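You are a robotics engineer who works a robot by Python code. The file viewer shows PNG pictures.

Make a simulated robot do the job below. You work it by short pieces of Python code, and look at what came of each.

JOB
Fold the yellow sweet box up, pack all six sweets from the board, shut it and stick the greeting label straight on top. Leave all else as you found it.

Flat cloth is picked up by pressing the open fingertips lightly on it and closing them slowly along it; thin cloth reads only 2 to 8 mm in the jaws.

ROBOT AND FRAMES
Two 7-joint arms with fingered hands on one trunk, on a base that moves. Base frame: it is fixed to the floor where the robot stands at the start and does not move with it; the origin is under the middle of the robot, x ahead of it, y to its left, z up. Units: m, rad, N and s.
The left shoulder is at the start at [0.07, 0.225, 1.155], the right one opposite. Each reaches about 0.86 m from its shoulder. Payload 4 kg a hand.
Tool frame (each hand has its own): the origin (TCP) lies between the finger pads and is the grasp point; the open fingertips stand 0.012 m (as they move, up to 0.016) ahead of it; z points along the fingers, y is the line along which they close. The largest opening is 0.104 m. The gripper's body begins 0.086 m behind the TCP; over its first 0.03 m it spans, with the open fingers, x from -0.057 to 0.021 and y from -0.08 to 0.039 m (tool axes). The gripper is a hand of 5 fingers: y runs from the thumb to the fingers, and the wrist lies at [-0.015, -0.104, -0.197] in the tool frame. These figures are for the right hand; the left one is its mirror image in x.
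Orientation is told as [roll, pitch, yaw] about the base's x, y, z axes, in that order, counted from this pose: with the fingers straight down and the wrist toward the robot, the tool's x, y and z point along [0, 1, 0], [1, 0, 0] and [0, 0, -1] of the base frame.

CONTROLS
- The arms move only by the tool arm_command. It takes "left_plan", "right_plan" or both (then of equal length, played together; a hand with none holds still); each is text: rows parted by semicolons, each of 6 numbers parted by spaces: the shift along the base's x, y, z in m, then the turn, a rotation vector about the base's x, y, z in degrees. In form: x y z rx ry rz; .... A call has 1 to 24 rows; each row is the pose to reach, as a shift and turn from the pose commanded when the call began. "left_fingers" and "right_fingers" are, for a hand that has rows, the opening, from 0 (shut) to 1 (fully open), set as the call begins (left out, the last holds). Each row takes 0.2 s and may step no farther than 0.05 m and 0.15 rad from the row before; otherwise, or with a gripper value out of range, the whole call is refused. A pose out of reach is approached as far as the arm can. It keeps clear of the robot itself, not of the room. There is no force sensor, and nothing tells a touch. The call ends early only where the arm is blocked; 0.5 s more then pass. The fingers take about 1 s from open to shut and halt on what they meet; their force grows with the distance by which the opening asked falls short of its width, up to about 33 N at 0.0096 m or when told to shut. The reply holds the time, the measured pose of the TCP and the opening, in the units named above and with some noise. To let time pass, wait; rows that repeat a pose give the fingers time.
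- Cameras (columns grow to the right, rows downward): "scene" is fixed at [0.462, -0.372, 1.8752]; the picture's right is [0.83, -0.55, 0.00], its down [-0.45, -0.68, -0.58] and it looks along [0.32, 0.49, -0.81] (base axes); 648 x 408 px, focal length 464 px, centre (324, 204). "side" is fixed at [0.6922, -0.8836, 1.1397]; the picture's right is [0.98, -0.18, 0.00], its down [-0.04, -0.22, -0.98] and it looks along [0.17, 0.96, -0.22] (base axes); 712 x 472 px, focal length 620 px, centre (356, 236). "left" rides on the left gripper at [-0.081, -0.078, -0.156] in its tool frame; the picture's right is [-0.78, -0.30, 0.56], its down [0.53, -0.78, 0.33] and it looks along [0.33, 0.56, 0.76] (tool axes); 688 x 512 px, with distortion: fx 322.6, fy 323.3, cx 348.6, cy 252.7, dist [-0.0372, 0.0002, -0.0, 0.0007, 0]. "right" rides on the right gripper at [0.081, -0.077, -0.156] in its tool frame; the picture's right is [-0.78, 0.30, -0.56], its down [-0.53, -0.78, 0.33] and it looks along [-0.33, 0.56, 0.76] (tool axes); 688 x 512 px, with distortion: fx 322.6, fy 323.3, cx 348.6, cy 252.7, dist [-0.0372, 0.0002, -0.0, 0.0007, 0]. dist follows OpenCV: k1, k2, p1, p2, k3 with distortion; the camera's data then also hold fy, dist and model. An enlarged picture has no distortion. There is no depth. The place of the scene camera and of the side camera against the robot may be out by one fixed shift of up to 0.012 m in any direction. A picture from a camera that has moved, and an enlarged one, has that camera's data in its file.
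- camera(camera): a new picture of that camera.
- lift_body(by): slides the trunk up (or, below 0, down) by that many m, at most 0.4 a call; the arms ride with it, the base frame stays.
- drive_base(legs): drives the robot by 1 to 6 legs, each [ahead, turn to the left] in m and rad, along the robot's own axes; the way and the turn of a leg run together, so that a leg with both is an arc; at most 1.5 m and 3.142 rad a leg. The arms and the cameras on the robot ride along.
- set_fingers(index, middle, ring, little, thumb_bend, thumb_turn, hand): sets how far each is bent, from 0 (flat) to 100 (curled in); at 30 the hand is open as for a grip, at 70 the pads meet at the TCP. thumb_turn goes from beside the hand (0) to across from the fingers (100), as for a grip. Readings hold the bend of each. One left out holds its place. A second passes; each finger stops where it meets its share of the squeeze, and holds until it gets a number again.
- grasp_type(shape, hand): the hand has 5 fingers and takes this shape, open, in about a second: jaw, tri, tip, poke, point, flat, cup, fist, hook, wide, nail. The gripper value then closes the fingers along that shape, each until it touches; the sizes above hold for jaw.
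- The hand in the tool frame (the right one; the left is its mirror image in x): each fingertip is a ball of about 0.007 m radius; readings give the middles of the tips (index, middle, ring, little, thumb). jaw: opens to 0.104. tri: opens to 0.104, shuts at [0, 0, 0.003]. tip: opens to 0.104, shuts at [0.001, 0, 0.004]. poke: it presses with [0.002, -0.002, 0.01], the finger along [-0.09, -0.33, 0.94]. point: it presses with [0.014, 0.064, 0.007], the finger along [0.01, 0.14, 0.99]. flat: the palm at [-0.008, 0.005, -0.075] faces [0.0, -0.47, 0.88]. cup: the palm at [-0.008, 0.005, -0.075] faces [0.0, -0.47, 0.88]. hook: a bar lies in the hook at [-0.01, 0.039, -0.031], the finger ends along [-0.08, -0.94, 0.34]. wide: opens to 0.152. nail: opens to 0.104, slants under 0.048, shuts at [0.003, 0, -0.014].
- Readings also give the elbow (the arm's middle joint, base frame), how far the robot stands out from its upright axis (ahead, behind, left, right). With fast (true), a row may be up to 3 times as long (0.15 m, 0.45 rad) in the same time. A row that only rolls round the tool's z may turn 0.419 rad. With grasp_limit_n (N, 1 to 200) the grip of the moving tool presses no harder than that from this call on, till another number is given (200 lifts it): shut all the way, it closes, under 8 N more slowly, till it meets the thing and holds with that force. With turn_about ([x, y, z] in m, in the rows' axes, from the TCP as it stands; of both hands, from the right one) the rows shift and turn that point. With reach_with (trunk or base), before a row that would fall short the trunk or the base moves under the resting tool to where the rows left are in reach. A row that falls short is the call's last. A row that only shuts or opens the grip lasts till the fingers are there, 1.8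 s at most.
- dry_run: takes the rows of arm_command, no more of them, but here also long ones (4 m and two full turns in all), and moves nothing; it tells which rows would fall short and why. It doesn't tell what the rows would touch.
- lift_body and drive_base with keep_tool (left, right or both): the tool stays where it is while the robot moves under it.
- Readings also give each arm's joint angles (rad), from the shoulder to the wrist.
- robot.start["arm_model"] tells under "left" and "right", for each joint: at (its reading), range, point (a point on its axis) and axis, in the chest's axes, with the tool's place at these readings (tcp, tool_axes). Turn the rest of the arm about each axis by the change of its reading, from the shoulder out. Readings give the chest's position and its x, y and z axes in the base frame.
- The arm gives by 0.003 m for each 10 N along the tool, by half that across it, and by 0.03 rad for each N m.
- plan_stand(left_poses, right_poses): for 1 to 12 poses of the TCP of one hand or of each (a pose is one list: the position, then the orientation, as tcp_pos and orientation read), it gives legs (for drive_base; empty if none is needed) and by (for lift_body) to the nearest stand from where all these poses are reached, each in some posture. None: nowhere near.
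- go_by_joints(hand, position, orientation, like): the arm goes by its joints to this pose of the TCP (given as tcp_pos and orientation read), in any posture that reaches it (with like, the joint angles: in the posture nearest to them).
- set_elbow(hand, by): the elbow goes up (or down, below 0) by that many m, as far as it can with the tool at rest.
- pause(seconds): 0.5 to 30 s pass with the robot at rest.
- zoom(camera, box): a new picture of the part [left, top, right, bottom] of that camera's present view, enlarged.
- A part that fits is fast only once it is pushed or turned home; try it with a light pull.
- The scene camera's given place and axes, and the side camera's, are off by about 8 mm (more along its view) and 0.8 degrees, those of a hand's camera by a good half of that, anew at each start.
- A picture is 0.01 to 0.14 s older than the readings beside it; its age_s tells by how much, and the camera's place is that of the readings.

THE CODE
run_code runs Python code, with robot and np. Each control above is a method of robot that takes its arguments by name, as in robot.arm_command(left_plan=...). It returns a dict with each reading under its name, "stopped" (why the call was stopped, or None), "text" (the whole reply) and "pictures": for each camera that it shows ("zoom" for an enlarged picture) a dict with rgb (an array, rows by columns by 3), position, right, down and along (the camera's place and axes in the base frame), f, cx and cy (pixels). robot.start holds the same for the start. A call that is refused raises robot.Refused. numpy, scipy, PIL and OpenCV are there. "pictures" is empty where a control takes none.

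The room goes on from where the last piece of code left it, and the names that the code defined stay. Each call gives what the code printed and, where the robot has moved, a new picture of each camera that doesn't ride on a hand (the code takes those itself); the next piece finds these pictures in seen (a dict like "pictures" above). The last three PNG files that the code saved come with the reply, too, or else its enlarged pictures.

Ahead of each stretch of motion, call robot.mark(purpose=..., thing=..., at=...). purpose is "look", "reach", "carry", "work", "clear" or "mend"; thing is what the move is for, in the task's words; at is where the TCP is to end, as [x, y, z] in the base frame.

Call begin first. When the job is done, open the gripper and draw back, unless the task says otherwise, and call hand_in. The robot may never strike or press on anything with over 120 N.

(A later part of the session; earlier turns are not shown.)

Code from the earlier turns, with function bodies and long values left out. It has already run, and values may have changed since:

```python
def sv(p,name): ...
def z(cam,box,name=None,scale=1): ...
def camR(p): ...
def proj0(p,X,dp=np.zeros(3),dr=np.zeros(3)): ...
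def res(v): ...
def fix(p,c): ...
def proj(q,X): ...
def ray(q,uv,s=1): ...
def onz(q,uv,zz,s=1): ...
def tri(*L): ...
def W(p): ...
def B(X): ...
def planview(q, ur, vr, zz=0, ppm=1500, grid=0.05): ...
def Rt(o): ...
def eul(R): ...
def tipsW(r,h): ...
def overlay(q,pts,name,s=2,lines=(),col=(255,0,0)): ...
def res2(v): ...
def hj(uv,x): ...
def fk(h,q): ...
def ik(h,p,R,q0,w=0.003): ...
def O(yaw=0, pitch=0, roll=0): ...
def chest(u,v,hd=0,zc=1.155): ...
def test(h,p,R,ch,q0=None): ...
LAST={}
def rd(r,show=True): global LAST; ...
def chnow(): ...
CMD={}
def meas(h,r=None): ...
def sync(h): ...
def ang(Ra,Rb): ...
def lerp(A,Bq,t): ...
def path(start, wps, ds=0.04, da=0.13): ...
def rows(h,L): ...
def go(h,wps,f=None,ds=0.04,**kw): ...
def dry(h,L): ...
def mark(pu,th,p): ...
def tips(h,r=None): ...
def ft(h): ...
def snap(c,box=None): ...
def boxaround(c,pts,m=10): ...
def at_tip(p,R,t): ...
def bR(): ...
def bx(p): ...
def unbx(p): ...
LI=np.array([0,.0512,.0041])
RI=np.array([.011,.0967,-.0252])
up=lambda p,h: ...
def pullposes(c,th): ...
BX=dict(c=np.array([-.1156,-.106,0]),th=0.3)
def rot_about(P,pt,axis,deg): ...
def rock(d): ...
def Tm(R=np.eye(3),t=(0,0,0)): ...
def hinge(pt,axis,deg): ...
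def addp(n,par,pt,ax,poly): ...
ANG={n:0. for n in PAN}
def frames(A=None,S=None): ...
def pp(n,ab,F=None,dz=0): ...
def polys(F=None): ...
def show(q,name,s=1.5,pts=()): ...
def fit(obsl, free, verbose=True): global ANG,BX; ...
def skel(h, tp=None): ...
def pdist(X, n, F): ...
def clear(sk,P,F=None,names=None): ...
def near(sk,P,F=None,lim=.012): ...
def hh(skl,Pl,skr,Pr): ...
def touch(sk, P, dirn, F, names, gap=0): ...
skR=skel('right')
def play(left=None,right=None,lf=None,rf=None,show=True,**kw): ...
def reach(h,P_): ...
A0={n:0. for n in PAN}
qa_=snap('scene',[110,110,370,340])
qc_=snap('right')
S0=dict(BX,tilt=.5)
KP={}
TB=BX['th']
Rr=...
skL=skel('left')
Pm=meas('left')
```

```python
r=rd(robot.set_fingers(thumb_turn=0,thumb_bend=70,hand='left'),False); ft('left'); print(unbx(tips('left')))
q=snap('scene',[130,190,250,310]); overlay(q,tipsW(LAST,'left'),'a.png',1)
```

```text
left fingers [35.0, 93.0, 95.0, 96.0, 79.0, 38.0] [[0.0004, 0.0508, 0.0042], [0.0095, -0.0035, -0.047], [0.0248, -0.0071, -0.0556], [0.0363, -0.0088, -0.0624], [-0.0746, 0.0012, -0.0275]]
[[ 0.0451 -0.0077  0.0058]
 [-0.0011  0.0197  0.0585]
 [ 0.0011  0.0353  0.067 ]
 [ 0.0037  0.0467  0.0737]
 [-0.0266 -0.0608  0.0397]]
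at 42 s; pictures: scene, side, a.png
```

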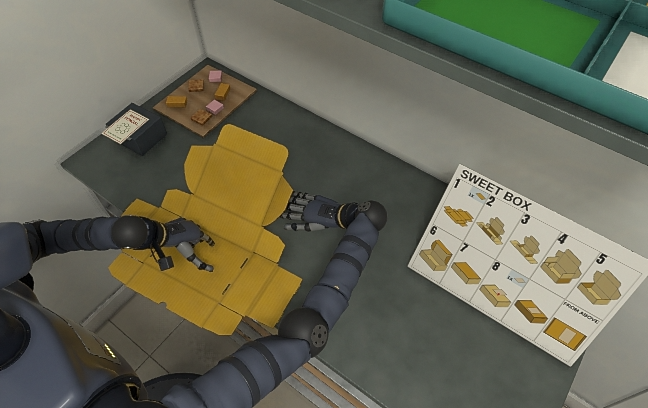

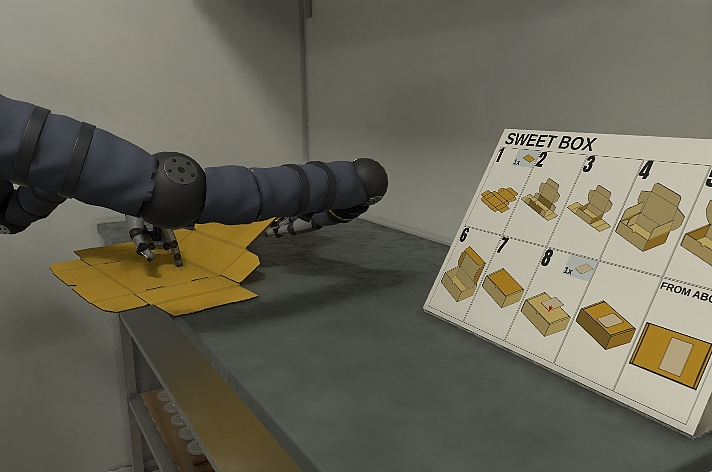

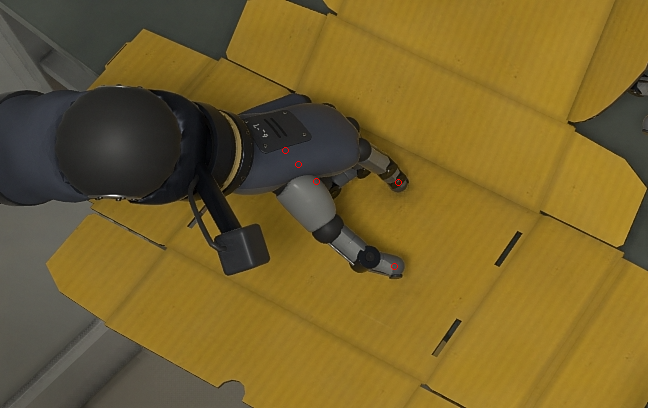

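```python
skL=skel('left')
def leanL(P_,pit,rol,yaw=0):
    t=P_[0]+P_[1]@LI
    return rot_about(rot_about(rot_about(P_,t,[0,0,1],yaw),t,bR()@[0,-1,0],pit),t,bR()@[-1,0,0],rol)
Pm=meas('left')
for pit,rol,yaw in ((30,0,0),(30,8,0),(32,6,8),(34,8,10)):
    P_=leanL(Pm,pit,rol,yaw); X=P_[0]+skL[0]@P_[1].T; low={}
    for x,r_,t in zip(X,skL[1],skL[2]): low[t]=min(low.get(t,1),round(x[2]-r_,3))
    print(pit,rol,yaw,{k:float(v) for k,v in low.items() if v<.015},[near(skL,P_,frames(dict(A0,K=k,lid=5,wR=30),S0),.015).get('lid') for k in (120,125,130)])
P_=leanL(CMD['left'],32,6,8); dry('left',path(CMD['left'],[P_]))
```

```text
30 0 0 {'idx2': 0.01, 'idx3': -0.001, 'mid2': 0.01, 'mid3': 0.01, 'th2': -0.009} [(0.0136, 'palm'), (0.0039, 'palm'), (-0.0059, 'palm')]
30 8 0 {'idx2': 0.01, 'idx3': -0.001, 'mid2': 0.007, 'mid3': 0.007, 'ring2': 0.01, 'ring3': 0.01, 'th2': -0.001} [None, (0.0064, 'palm'), (-0.0031, 'palm')]
32 6 8 {'idx2': 0.009, 'idx3': -0.001, 'mid2': 0.005, 'mid3': 0.005, 'ring2': 0.008, 'ring3': 0.008, 'th2': -0.001} [None, (0.0107, 'palm'), (0.0011, 'palm')]
34 8 10 {'idx2': 0.009, 'idx3': -0.001, 'mid2': 0.002, 'mid3': 0.002, 'ring2': 0.004, 'ring3': 0.004, 'lit2': 0.01, 'lit3': 0.01, 'th2': 0.001} [None, (0.0146, 'palm'), (0.005, 'palm')]
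dry left 5 every row is in reach
at 42 s; pictures: scene, side
```

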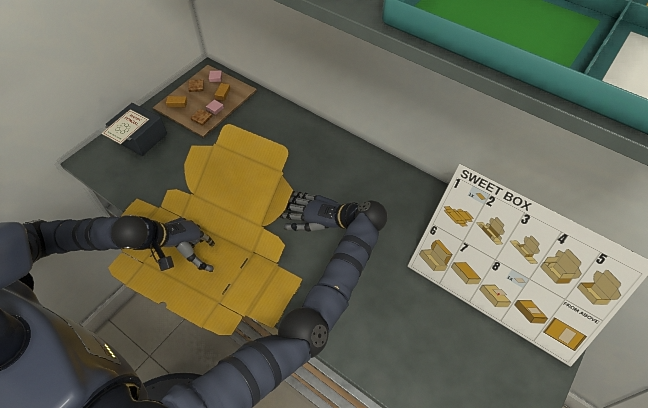

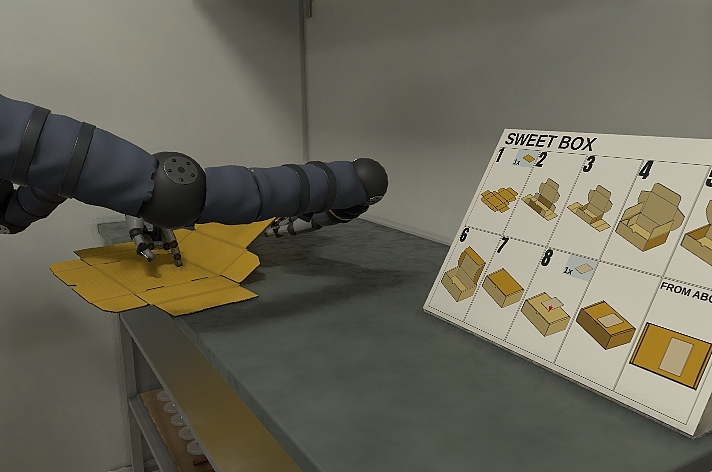

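```python
Hc=CMD['left']; Ll=[leanL(Hc,30*t,8*t,8*t) for t in np.linspace(0,1,7)[1:]]; Ll=[(p+[0,0,-.0015*(i+1)/6],R) for i,(p,R) in enumerate(Ll)]
mark('reach','lid of the sweet box',KP['0'][0])
r=play(left=Ll,right=path(CMD['right'],[KP['0']],.01)); ft('left'); print(unbx(tips('left'))); ft('right')
qa_=snap('scene',[110,110,370,340]); show(qa_,'a.png'); qc_=snap('right'); show(qc_,'b.png')
```

```text
t 44.2 stopped: None chest [-0.538 -0.2    0.332]
  left [-0.127  -0.085  -0.0163] ypr [ 1.  29.2 -2.6] w 0.1007 q [ 0.04  0.66 -0.97  2.34 -0.66 -1.26  1.24] el [-0.45  0.21  0.06]
  right [ 0.103  -0.2635 -0.0143] ypr [ 98.7  18.9 -13.9] w 0.0001 q [ 0.9   0.26 -0.64  0.87  1.61 -1.3  -1.63] el [-0.21 -0.5   0.14]
  err left [0.0003 0.0003 0.0036] [-0.3 -0.8  0.3]
  err right [-0.0011  0.0013 -0.0022] [-0.1  0.1  0.2]
left fingers [35.0, 93.0, 95.0, 96.0, 80.0, 4.0] [[0.0, 0.0522, 0.0038], [0.0095, -0.0035, -0.047], [0.0248, -0.0071, -0.0556], [0.0363, -0.0088, -0.0624], [-0.0904, 0.0164, -0.0601]]
[[ 0.0443 -0.0088  0.0058]
 [-0.0259  0.015   0.0226]
 [-0.0302  0.0316  0.0277]
 [-0.0327  0.044   0.0324]
 [-0.0337 -0.0843  0.0476]]
right flat [1.0, 0.0, 0.0, 2.0, 71.0, 0.0] [[0.013, 0.093, -0.0218], [-0.0104, 0.1057, -0.0191], [-0.0333, 0.0981, -0.024], [-0.055, 0.0732, -0.033], [0.0405, 0.0574, -0.0472]]
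at 44 s; pictures: scene, side, a.png, b.png
```

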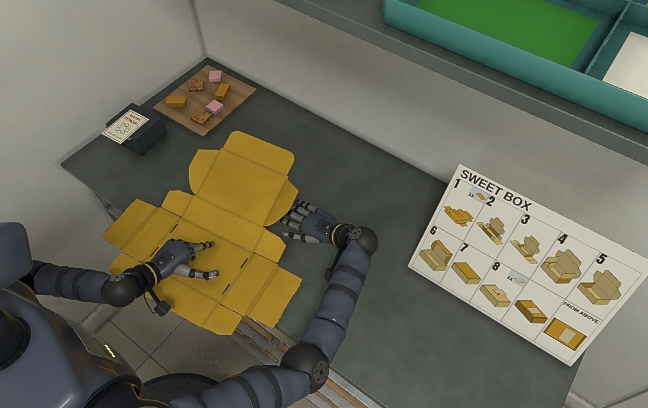

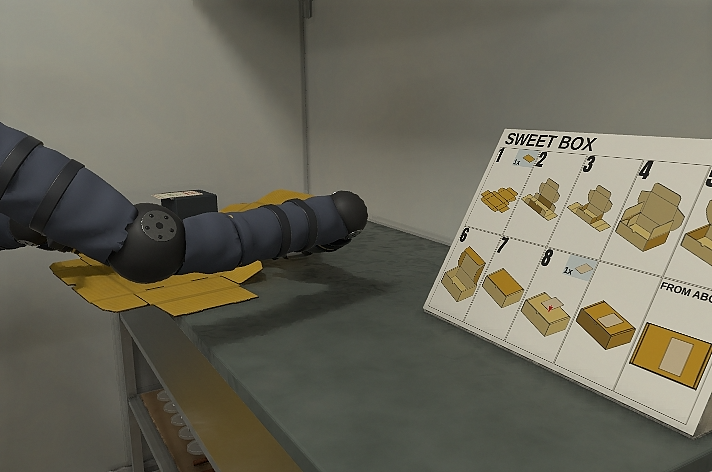

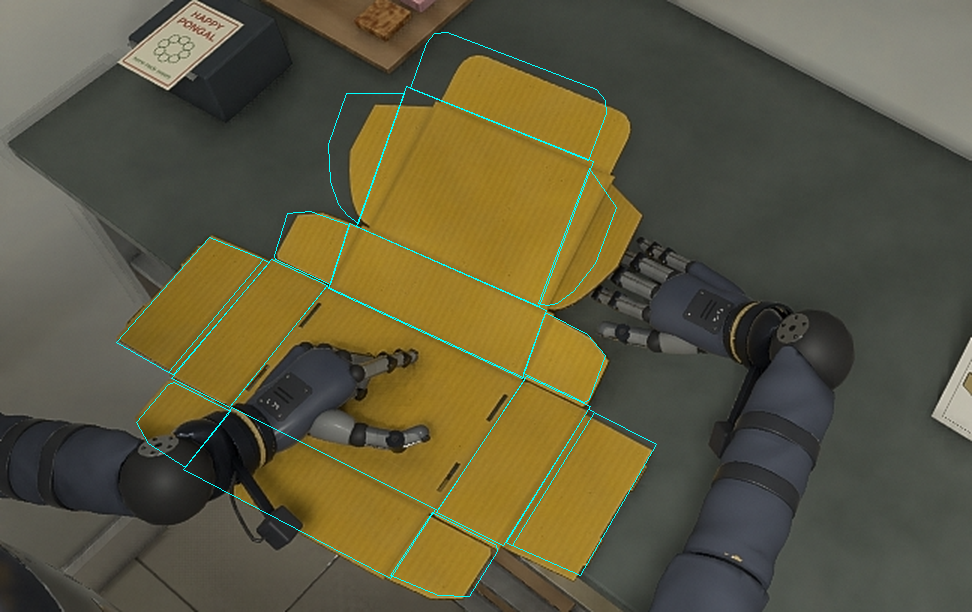

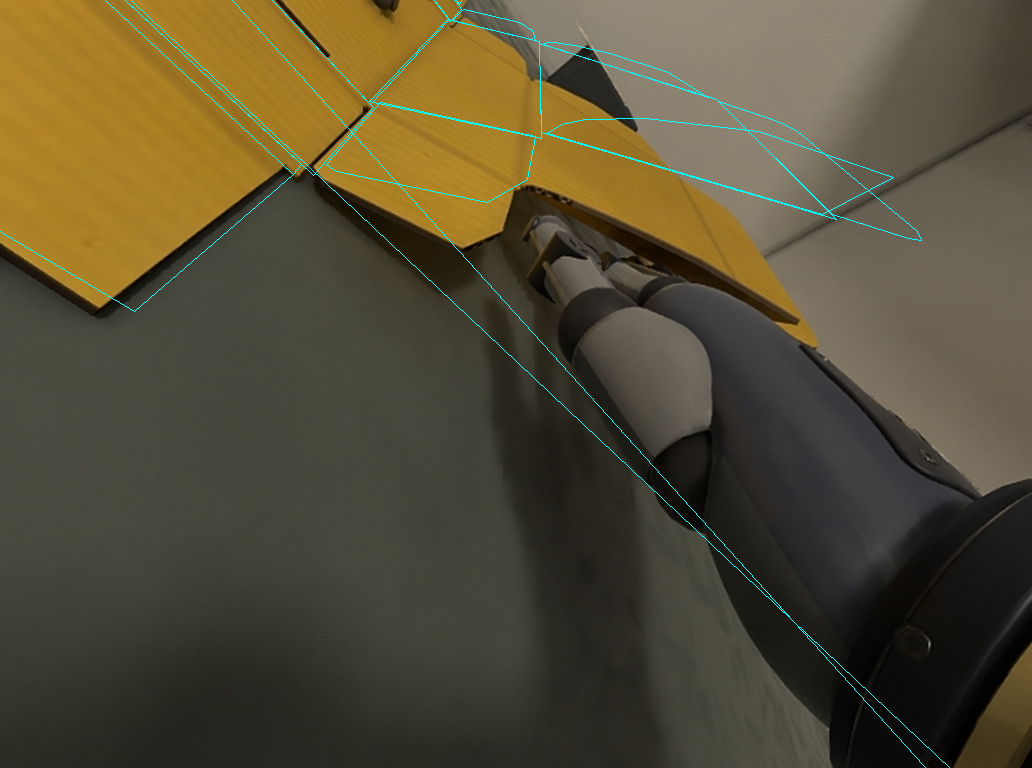

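```python
ANG.update(K=25,wR=22)
fit([(qa_,1.5,'iL',(.0702,.264),(209,237)),(qa_,1.5,'iL',(-.0702,.264),(119,342)),(qa_,1.5,'iR',(.0702,-.264),(654,448)),(qa_,1.5,'iR',(-.0702,-.264),(579,578)),(qa_,1.5,'wL',(.267,.168),(373,105)),(qa_,1.5,'lid',(.296,.107),(436,101)),(qa_,1.5,'lid',(.296,-.107),(614,176)),(qa_,1.5,'wR',(.267,-.168),(642,215)),
(qa_,1.5,'base',(.0405,-.1113),(496,407)),(qa_,1.5,'base',(-.0405,-.1113),(449,477)),(qa_,1.5,'eKR',(.1295,-.1865),(608,362)),
(qc_,1.5,'iR',(.0702,-.264),(99,309)),(qc_,1.5,'eKR',(.1295,-.1865),(464,247)),(qc_,1.5,'wR',(.267,-.168),(799,321))],['u','v','th','tilt','K','lid','wR'])
print(near(skel('right'),meas('right')), unbx(tips('right')))
qb_=snap('side',[180,180,380,320]); show(qb_,'a.png')
```

```text
{'u': np.float64(-126.2), 'v': np.float64(-83.9), 'th': np.float64(9.9), 'tilt': np.float64(0.1), 'K': np.float64(22.5), 'lid': np.float64(0.4), 'wR': np.float64(24.4)} res mm [2.1 3.  1.1 1.6 1.2 1.5 0.5 1.4 3.  2.1 3.2 2.5 1.2 2.7]
{'lid': (0.0113, 'mid3'), 'eKR': (0.0104, 'th2'), 'wR': (-0.0016, 'mid1')} [[ 0.1787 -0.134   0.0329]
 [ 0.2023 -0.1235  0.0398]
 [ 0.2231 -0.1344  0.0471]
 [ 0.2414 -0.1629  0.0522]
 [ 0.145  -0.1728  0.0384]]
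at 44 s; pictures: a.png
```

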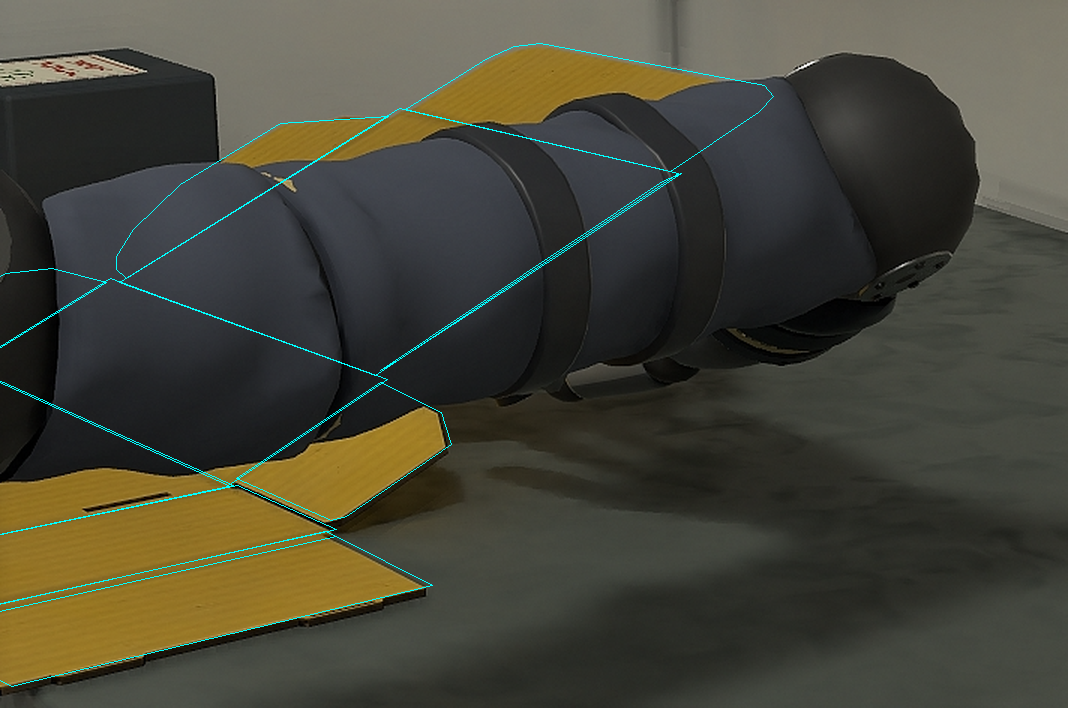

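```python
S0=dict(BX,tilt=.3); KP={}; TB=BX['th']; skL=skel('left')
Rr=O(TB+92,20,-19); KP['1']=(at_tip(bx([.188,-.118,.024]),Rr,RI),Rr); KP['2']=(at_tip(bx([.188,-.082,.026]),Rr,RI),Rr)
for k in '12': print(k,near(skR,KP[k],frames(dict(A0,K=22,lid=0,wR=24),S0),.012),reach('right',KP[k]))
for key,thK,r_,b_,yaw,pit,rol in (('b',28,.113,-.08,94,20,-20),('c',40,.113,-.08,98,19,-22),('d',52,.115,-.08,104,18,-22),('e',66,.117,-.08,110,16,-18),('f',80,.118,-.08,112,14,-12),('g',92,.118,-.08,110,13,-6),('h',104,.116,-.08,108,12,0),('i',114,.113,-.08,106,12,0),('j',122,.11,-.08,104,12,0),('k',128,.11,-.08,104,12,0)):
    F=frames(dict(A0,K=thK,lid=5,wR=24),S0); t=np.radians(thK+3); Rr=O(TB+yaw,pit,rol)
    P_=(at_tip(bx([.076+r_*np.cos(t),b_,r_*np.sin(t)]),Rr,RI),Rr)
    P_=touch(skR,P_,bR()@[-np.sin(t),0,np.cos(t)],F,['K','lid']); KP[key]=P_
    print(key,thK,unbx(P_[0]+P_[1]@RI).round(3),near(skR,P_,F),reach('right',P_),'| L',{k:v for k,v in near(skL,meas('left'),F,.02).items() if k not in('base','counter')},hh(skL,meas('left'),skR,P_))
dry('right',path(CMD['right'],[(KP[k][0],KP[k][1],.015) for k in '12bcdefghijk']))
```

```text
1 {'lid': (0.0108, 'mid2'), 'eKR': (0.0086, 'th2'), 'wR': (0.006, 'mid1')} 0.609
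2 {'K': (0.0063, 'th2'), 'lid': (-0.0101, 'mid2'), 'eKR': (0.0064, 'th2'), 'wR': (-0.0102, 'mid1')} 0.604
b 28 [ 0.187 -0.08   0.034] {'K': (0.0091, 'th2'), 'lid': (0.0001, 'mid1'), 'eKR': (0.01, 'th2'), 'wR': (0.0004, 'mid1')} 0.606 | L {} (0.145, 'idx3', 'th2')
c 40 [ 0.175 -0.08   0.06 ] {'K': (0.0113, 'th2'), 'lid': (0.0001, 'idx2'), 'wR': (0.0003, 'idx2')} 0.595 | L {} (0.143, 'idx3', 'idx3')
d 52 [ 0.158 -0.08   0.083] {'lid': (0.0001, 'idx2'), 'wR': (-0.002, 'th2')} 0.596 | L {} (0.14, 'idx3', 'idx3')
e 66 [ 0.13  -0.08   0.105] {'lid': (-0.0, 'idx2'), 'wR': (-0.0052, 'th2')} 0.596 | L {} (0.133, 'idx2', 'idx3')
f 80 [ 0.1   -0.08   0.116] {'lid': (0.0001, 'idx3'), 'wR': (-0.0054, 'th2')} 0.585 | L {} (0.121, 'idx1', 'idx3')
g 92 [ 0.076 -0.08   0.118] {'lid': (0.0001, 'idx3'), 'wR': (-0.004, 'th2')} 0.568 | L {} (0.108, 'idx1', 'idx3')
h 104 [ 0.052 -0.08   0.114] {'lid': (0.0001, 'idx3'), 'wR': (-0.0003, 'th2')} 0.553 | L {'K': (0.019, 'idx3')} (0.09, 'idx1', 'mid3')
i 114 [ 0.033 -0.08   0.105] {'lid': (0.0001, 'idx3'), 'wR': (0.0009, 'th2')} 0.529 | L {'K': (0.0162, 'idx3')} (0.072, 'th2', 'idx3')
j 122 [ 0.021 -0.08   0.096] {'lid': (0.0001, 'idx3'), 'wR': (0.002, 'th2')} 0.512 | L {'K': (0.0133, 'idx3'), 'lid': (0.0149, 'palm')} (0.056, 'th2', 'idx3')
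k 128 [ 0.011 -0.08   0.089] {'lid': (0.0, 'idx3'), 'wR': (0.0041, 'th2')} 0.503 | L {'K': (0.0109, 'idx3'), 'lid': (0.0035, 'palm')} (0.045, 'th2', 'idx3')
dry right 25 every row is in reach
at 44 s; pictures: scene, side
```

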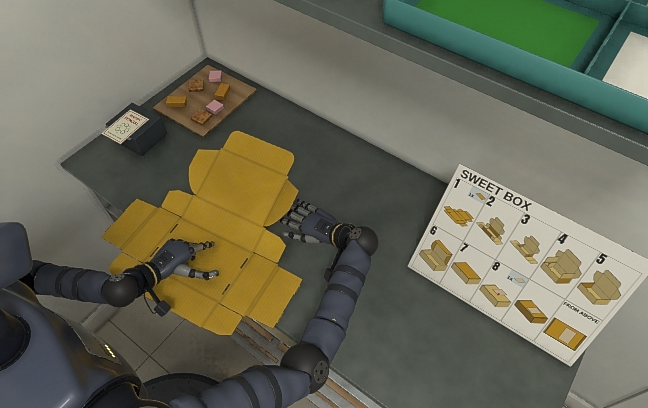

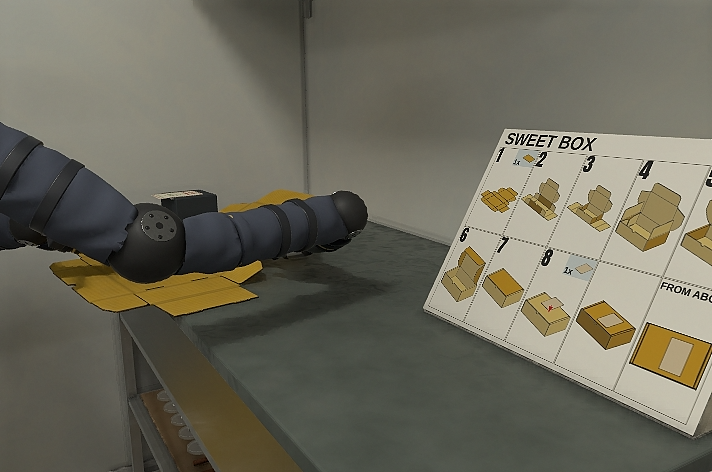

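```python
mark('work','back wall of the sweet box',KP['j'][0])
r=play(right=path(CMD['right'],[(KP[k][0],KP[k][1],.016) for k in '12bcdefg'])); ft('right'); print(meas('left')[0]-CMD['left'][0])
ANG.update(K=92,lid=5,wR=24)
qa_=snap('scene',[110,110,370,340]); show(qa_,'a.png'); qc_=snap('right'); show(qc_,'b.png')
```

```text
t 47.9 stopped: None chest [-0.539 -0.201  0.331]
  left [-0.1274 -0.0863 -0.0084] ypr [ 0.9 30.8 -2.8] w 0.1029 q [ 0.03  0.66 -0.97  2.34 -0.69 -1.26  1.25] el [-0.45  0.21  0.06]
  right [ 0.017  -0.2211  0.0705] ypr [119.9  12.9  -6.1] w 0.096 q [ 1.02  0.23 -0.75  1.09  1.64 -1.65 -1.44] el [-0.19 -0.49  0.17]
  err right [-0.0012 -0.0012 -0.0029] [-0.1 -0.1 -0.1]
right flat [0.0, 0.0, 0.0, 2.0, 32.0, 0.0] [[0.0088, 0.0967, -0.0291], [-0.011, 0.1058, -0.0202], [-0.0333, 0.0981, -0.024], [-0.055, 0.0732, -0.033], [0.0454, 0.0541, -0.047]]
[-0.0001 -0.001   0.0115]
at 48 s; pictures: scene, side, a.png, b.png
```

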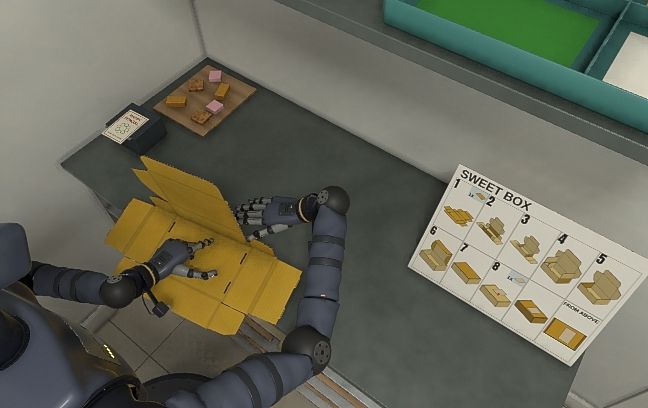

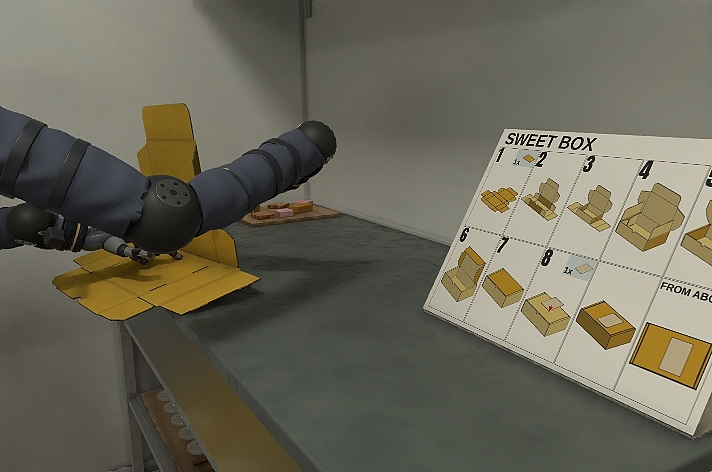

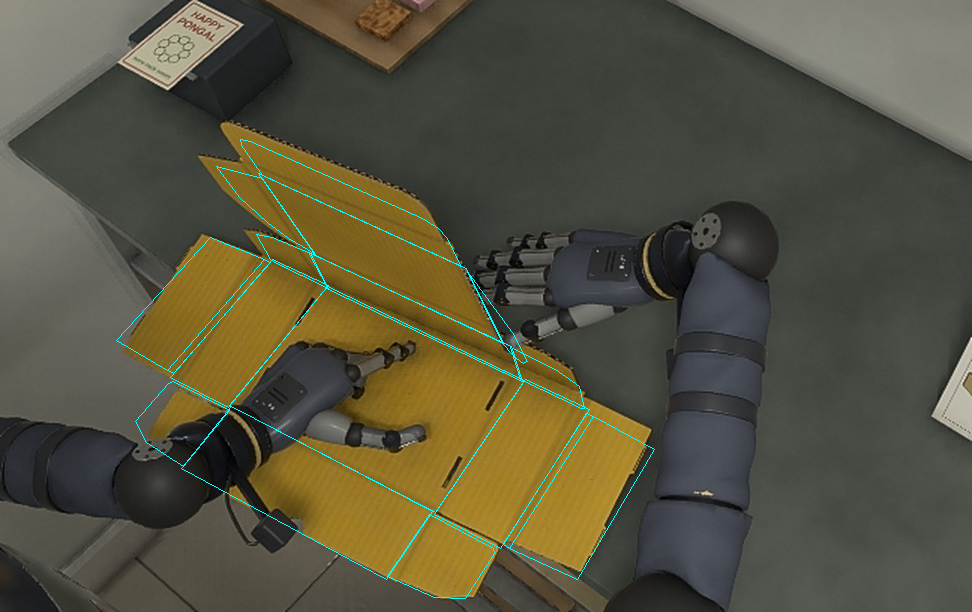

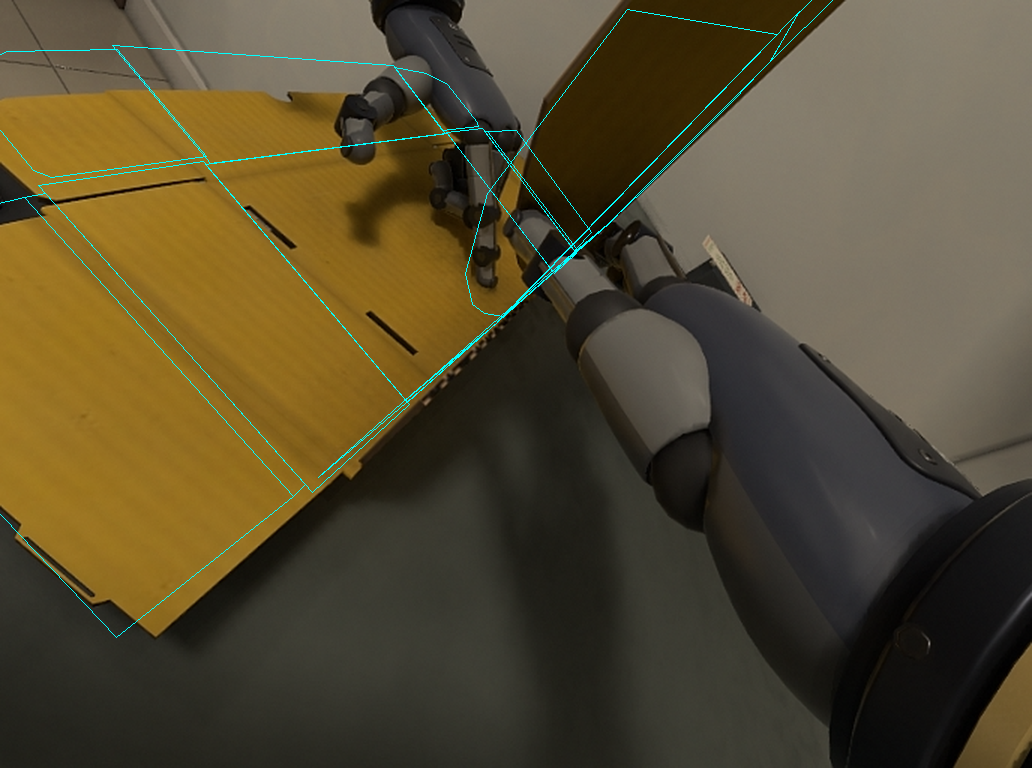

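```python
Hc=CMD['left']; H2=leanL(Hc,-3,0,0); H2=(H2[0]+[0,0,-.013],H2[1])
Lr=path(CMD['right'],[(KP[k][0],KP[k][1],.012) for k in 'hij'])
r=play(left=path(Hc,[H2],.005),right=[CMD['right']]+Lr); ft('right'); print(unbx(tips('left')[[0,1,4]]))
ANG.update(K=122,lid=5,wR=24)
qa_=snap('scene',[90,130,350,340]); show(qa_,'a.png'); qc_=snap('right'); show(qc_,'b.png'); qb_=snap('side',[20,90,300,340]); show(qb_,'c.png')
```

```text
t 50.0 stopped: None chest [-0.54  -0.199  0.331]
  left [-0.1277 -0.0871 -0.0205] ypr [ 1.2 27.9 -3.3] w 0.1018 q [ 0.04  0.65 -0.96  2.33 -0.63 -1.26  1.24] el [-0.45  0.21  0.06]
  right [-0.0487 -0.236   0.051 ] ypr [113.6  12.7   0.2] w 0.0 q [ 0.87  0.37 -0.77  1.41  1.66 -1.6  -1.19] el [-0.22 -0.53  0.14]
  err left [ 0.0006 -0.0016  0.0099] [-0.4 -2.4  0.2]
  err right [-0.0032  0.0003  0.    ] [ 0.5  0.5 -0.3]
right flat [0.0, 0.0, 0.0, 2.0, 70.0, 0.0] [[0.0215, 0.0933, -0.0215], [-0.011, 0.1058, -0.0202], [-0.0333, 0.0981, -0.024], [-0.0546, 0.073, -0.0328], [0.0382, 0.0583, -0.0482]]
[[ 0.0495 -0.011   0.003 ]
 [-0.0247  0.013   0.0188]
 [-0.0311 -0.0862  0.0447]]
at 50 s; pictures: scene, side, a.png, b.png, c.png
```

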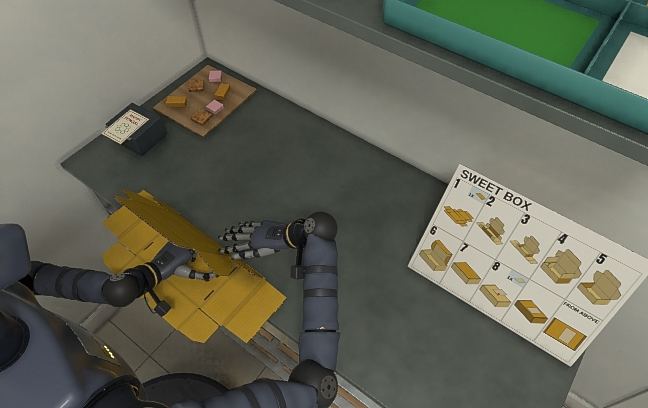

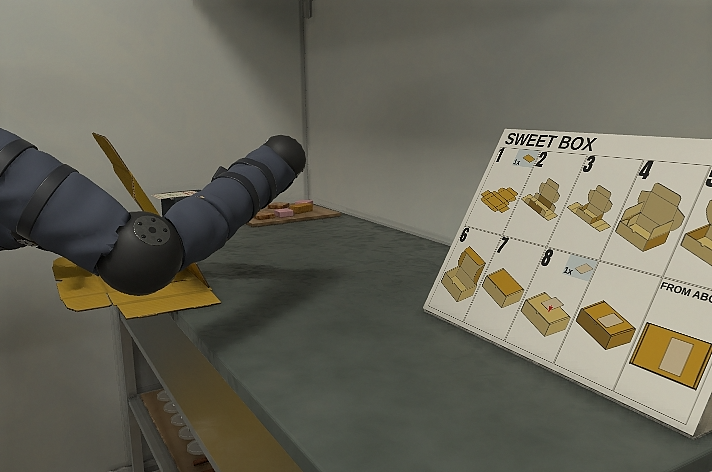

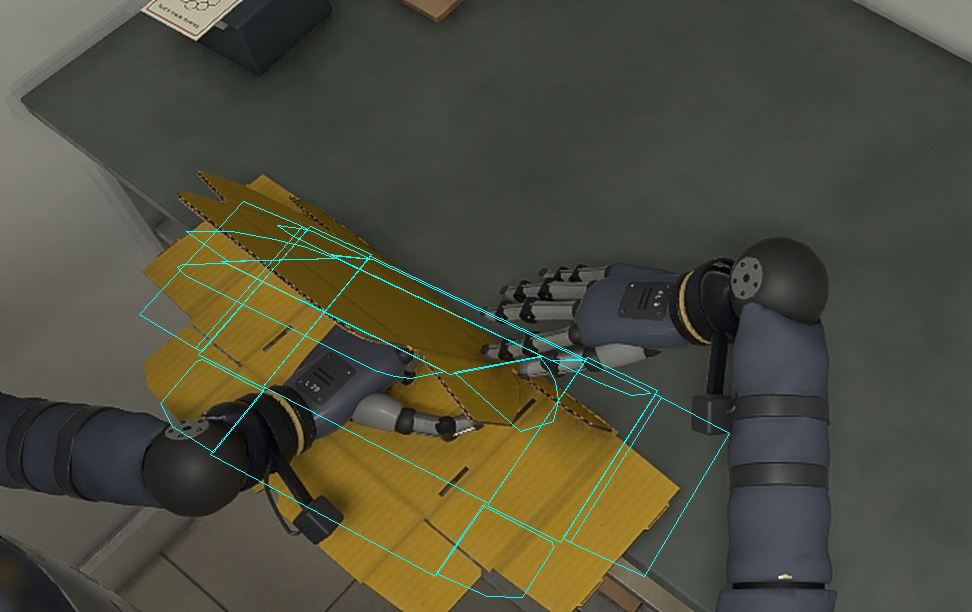

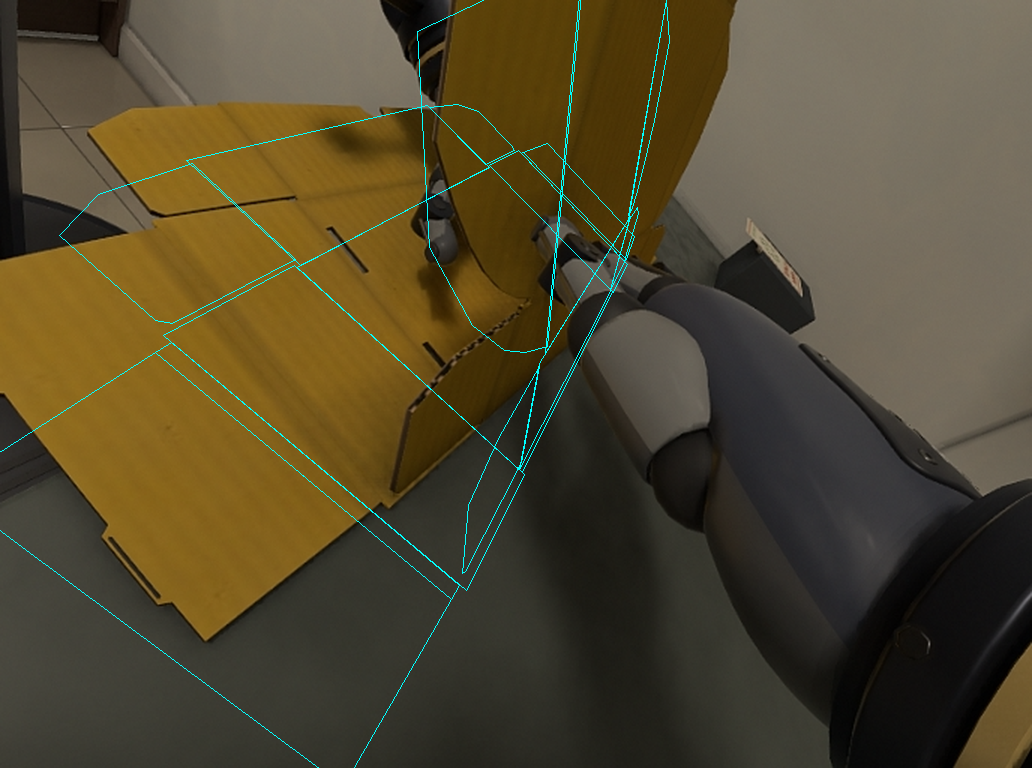

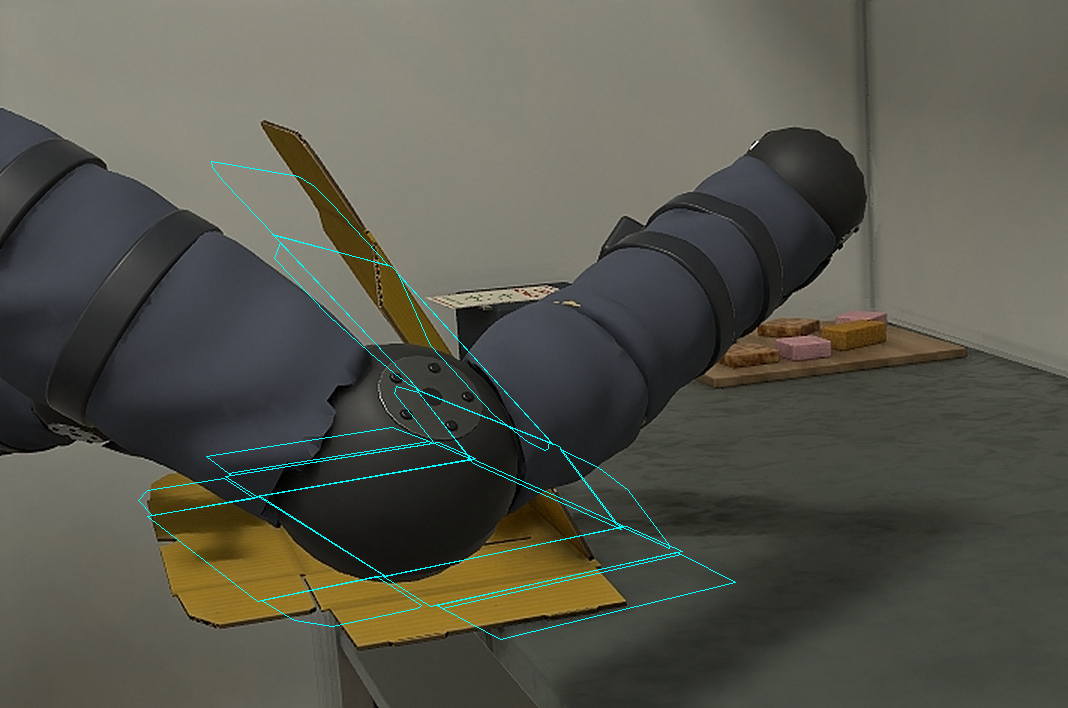

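```python
BX['th']=-3; ANG.update(K=110)
fit([(qa_,1.5,'iL',(.0702,.264),(263,174)),(qa_,1.5,'iL',(-.0702,.264),(143,272)),(qa_,1.5,'iR',(.0702,-.264),(679,489)),(qa_,1.5,'wL',(.267,.168),(198,171)),(qa_,1.5,'wR',(.267,-.168),(474,425)),
(qa_,1.5,'base',(.0405,-.1113),(525,410)),(qa_,1.5,'base',(-.0405,-.1113),(454,481)),(qa_,1.5,'base',(-.0405,.1113),(277,339)),(qa_,1.5,'tuck',(.355,.097),(179,194)),
(qc_,1.5,'iR',(.0702,-.264),(206,641)),(qc_,1.5,'eKR',(.1295,-.1865),(409,408)),(qc_,1.5,'base',(-.0405,-.1113),(347,249)),(qc_,1.5,'wR',(.212,-.168),(437,143)),
(qb_,1.5,'iR',(.0702,-.264),(625,602)),(qb_,1.5,'iR',(-.0702,-.264),(358,645)),(qb_,1.5,'tuck',(.355,.097),(263,123)),(qb_,1.5,'wR',(.267,-.168),(380,307))],['u','v','th','tilt','K','lid','wR'])
print(near(skel('right'),meas('right')), unbx(tips('right')))
print(near(skel('left'),meas('left')),unbx(tips('left')[[0,4]]))
show(qa_,'a.png');show(qc_,'b.png')
```

```text
{'u': np.float64(-142.3), 'v': np.float64(-66.6), 'th': np.float64(-0.5), 'tilt': np.float64(0.1), 'K': np.float64(111.5), 'lid': np.float64(7.0), 'wR': np.float64(21.9)} res mm [1.8 1.1 2.  1.2 2.3 2.5 1.4 1.7 1.6 3.6 1.4 1.1 1.5 1.4 1.4 2.9 0.6]
{'lid': (-0.0036, 'idx3'), 'wR': (0.0003, 'idx3')} [[ 0.0403 -0.0986  0.0925]
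 [ 0.0648 -0.0739  0.0938]
 [ 0.0886 -0.0723  0.0958]
 [ 0.1188 -0.0877  0.0988]
 [ 0.0415 -0.1419  0.1109]]
{'base': (-0.0041, 'idx3'), 'K': (-0.0017, 'idx3'), 'counter': (-0.0005, 'idx3')} [[ 0.0669 -0.019   0.003 ]
 [ 0.0013 -0.1076  0.0447]]
at 50 s; pictures: a.png, b.png
```

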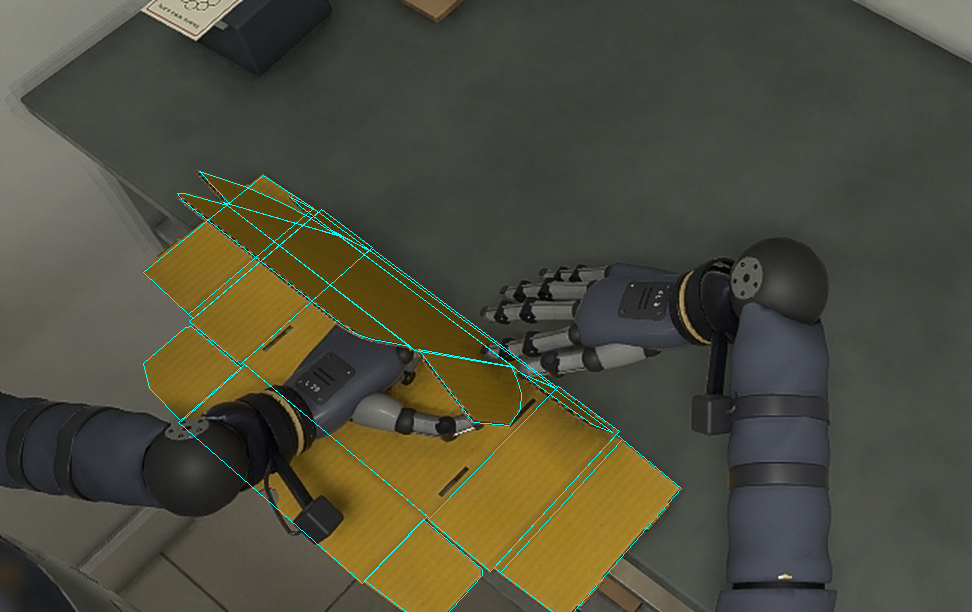

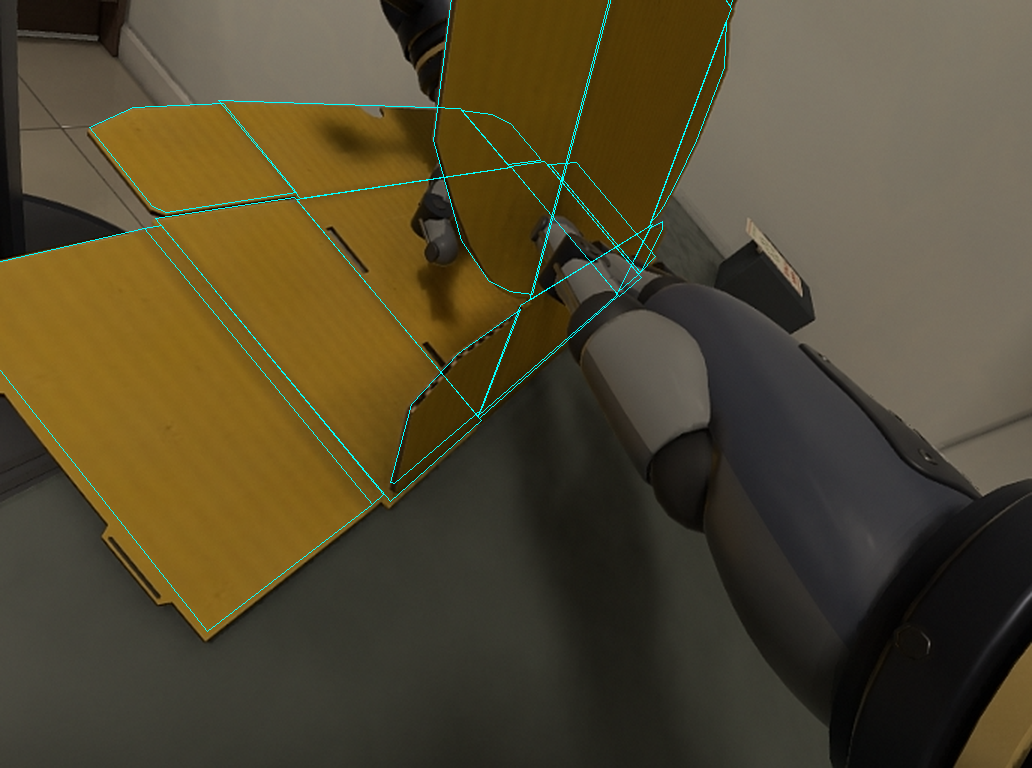

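```python
z('scene',[195,215,275,275],'a.png',1.3)
q=snap('left'); show(q,'b.png',1.5)
z('right',[340,120,470,220],'c.png',1.3)
```

```text
at 50 s; pictures: a.png, b.png, c.png
```

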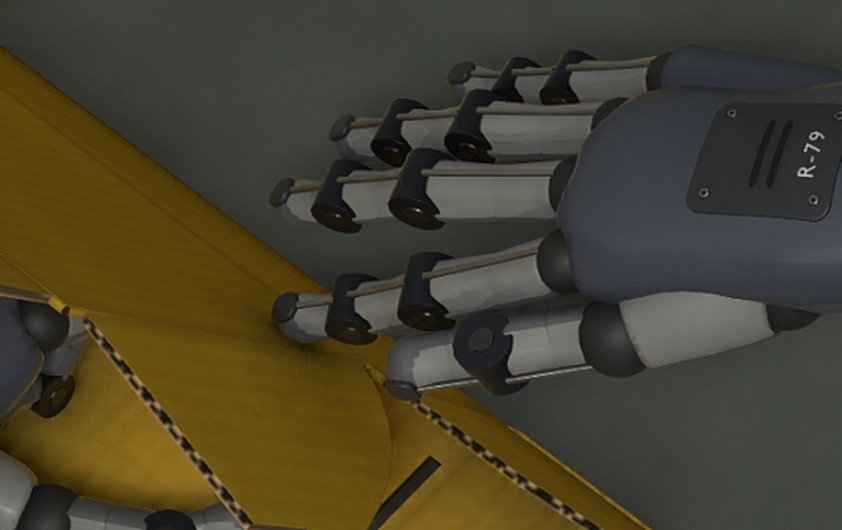

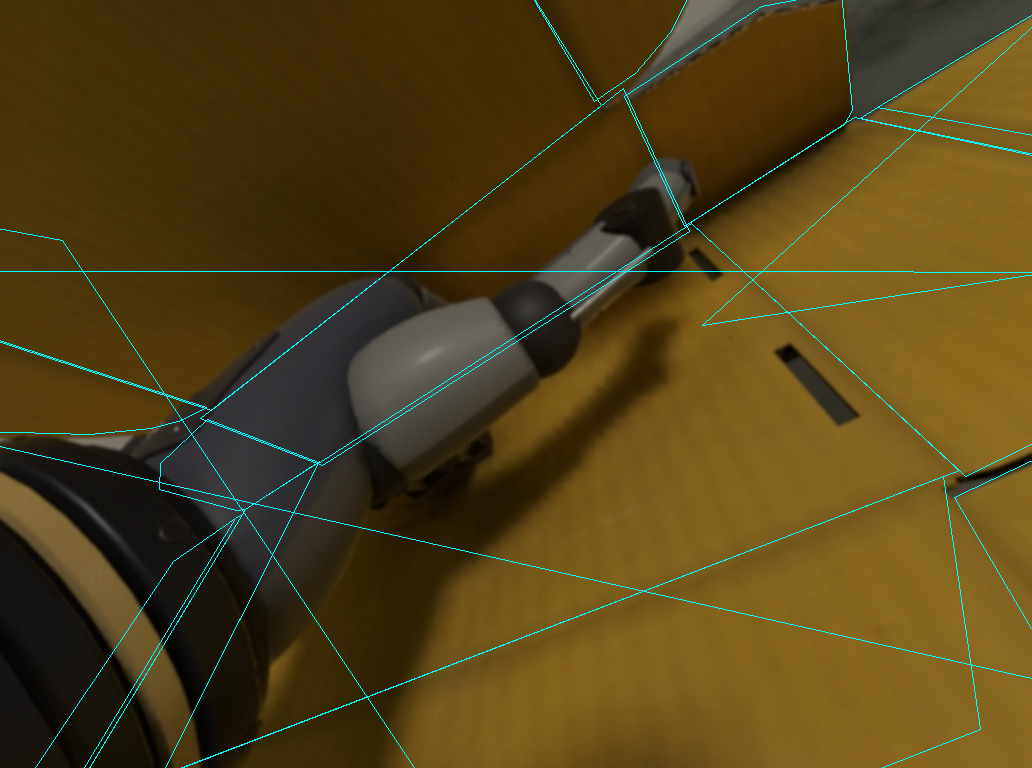

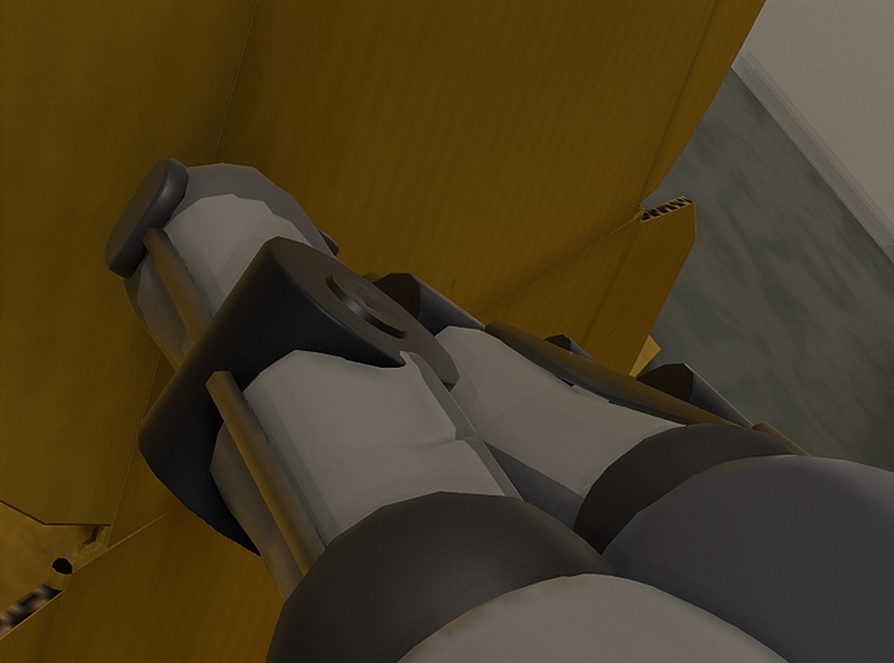

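```python
Rc_=CMD['right']; Lc_=CMD['left']
R1_=(Rc_[0]+[.004,.062,0],Rc_[1]); R2_=(R1_[0]+[.004,0,-.007],Rc_[1])
Lr=path(Rc_,[R1_],.016); n0=len(Lr); Lr+=[lerp(R1_,R2_,t) for t in (.25,.5,.75,1)]
L1_=(Lc_[0]+[0,0,.003],Lc_[1]); L2_=(Lc_[0]+[.024,0,.005],Lc_[1])
Ll=[lerp(Lc_,L1_,(i+1)/n0) for i in range(n0)]+[lerp(L1_,L2_,t) for t in (.25,.5,.75,1)]
print(hh(skL,L2_,skR,R2_))
mark('work','back wall of the sweet box',R2_[0])
r=play(left=Ll,right=Lr); ft('right'); print(tips('left')[0])
BX['c']=BX['c']+[.026,0,0]; ANG.update(K=123)
def show(q,name,s=1.5,pts=()):
    Ls=[]
    for p in polys().values():
        X=W(np.r_[p,p[:1]])
        for a,b in zip(X[:-1],X[1:]):
            T_=a+(b-a)*np.linspace(0,1,12)[:,None]; c=(T_-q['o'])@q['R']; ok=(c[:,2]>.02)&(np.hypot(c[:,0],c[:,1])<1.6*c[:,2])
            if ok.sum()>1: Ls.append(T_[ok])
    return overlay(q,W(pts) if len(pts) else [],name,s,lines=Ls)
qa_=snap('scene',[90,130,350,350]); show(qa_,'a.png'); qb_=snap('side',[20,90,300,340]); show(qb_,'b.png',1.2)
```

```text
(0.022, 'palm', 'idx3')
t 52.1 stopped: None chest [-0.54  -0.2    0.332]
  left [-0.1037 -0.0868 -0.0174] ypr [ 0.9 27.4 -3.2] w 0.1008 q [ 0.1   0.65 -0.94  2.29 -0.55 -1.25  1.22] el [-0.43  0.21  0.06]
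  right [-0.0397 -0.1733  0.0433] ypr [113.7  12.3   0.3] w 0.0959 q [ 0.91  0.22 -0.82  1.3   1.58 -1.54 -1.17] el [-0.21 -0.49  0.14]
  err left [ 0.0006 -0.0014  0.008 ] [-0.3 -1.9 -0.1]
  err right [-0.0023  0.001  -0.0007] [ 0.2  0.4 -0.2]
right flat [0.0, 0.0, 0.0, 3.0, 70.0, 0.0] [[0.0111, 0.0957, -0.0248], [-0.011, 0.1058, -0.0202], [-0.0333, 0.0981, -0.024], [-0.0546, 0.073, -0.0328], [0.0386, 0.057, -0.0469]]
[-0.0548 -0.0861  0.0039]
at 52 s; pictures: scene, side, a.png, b.png
```

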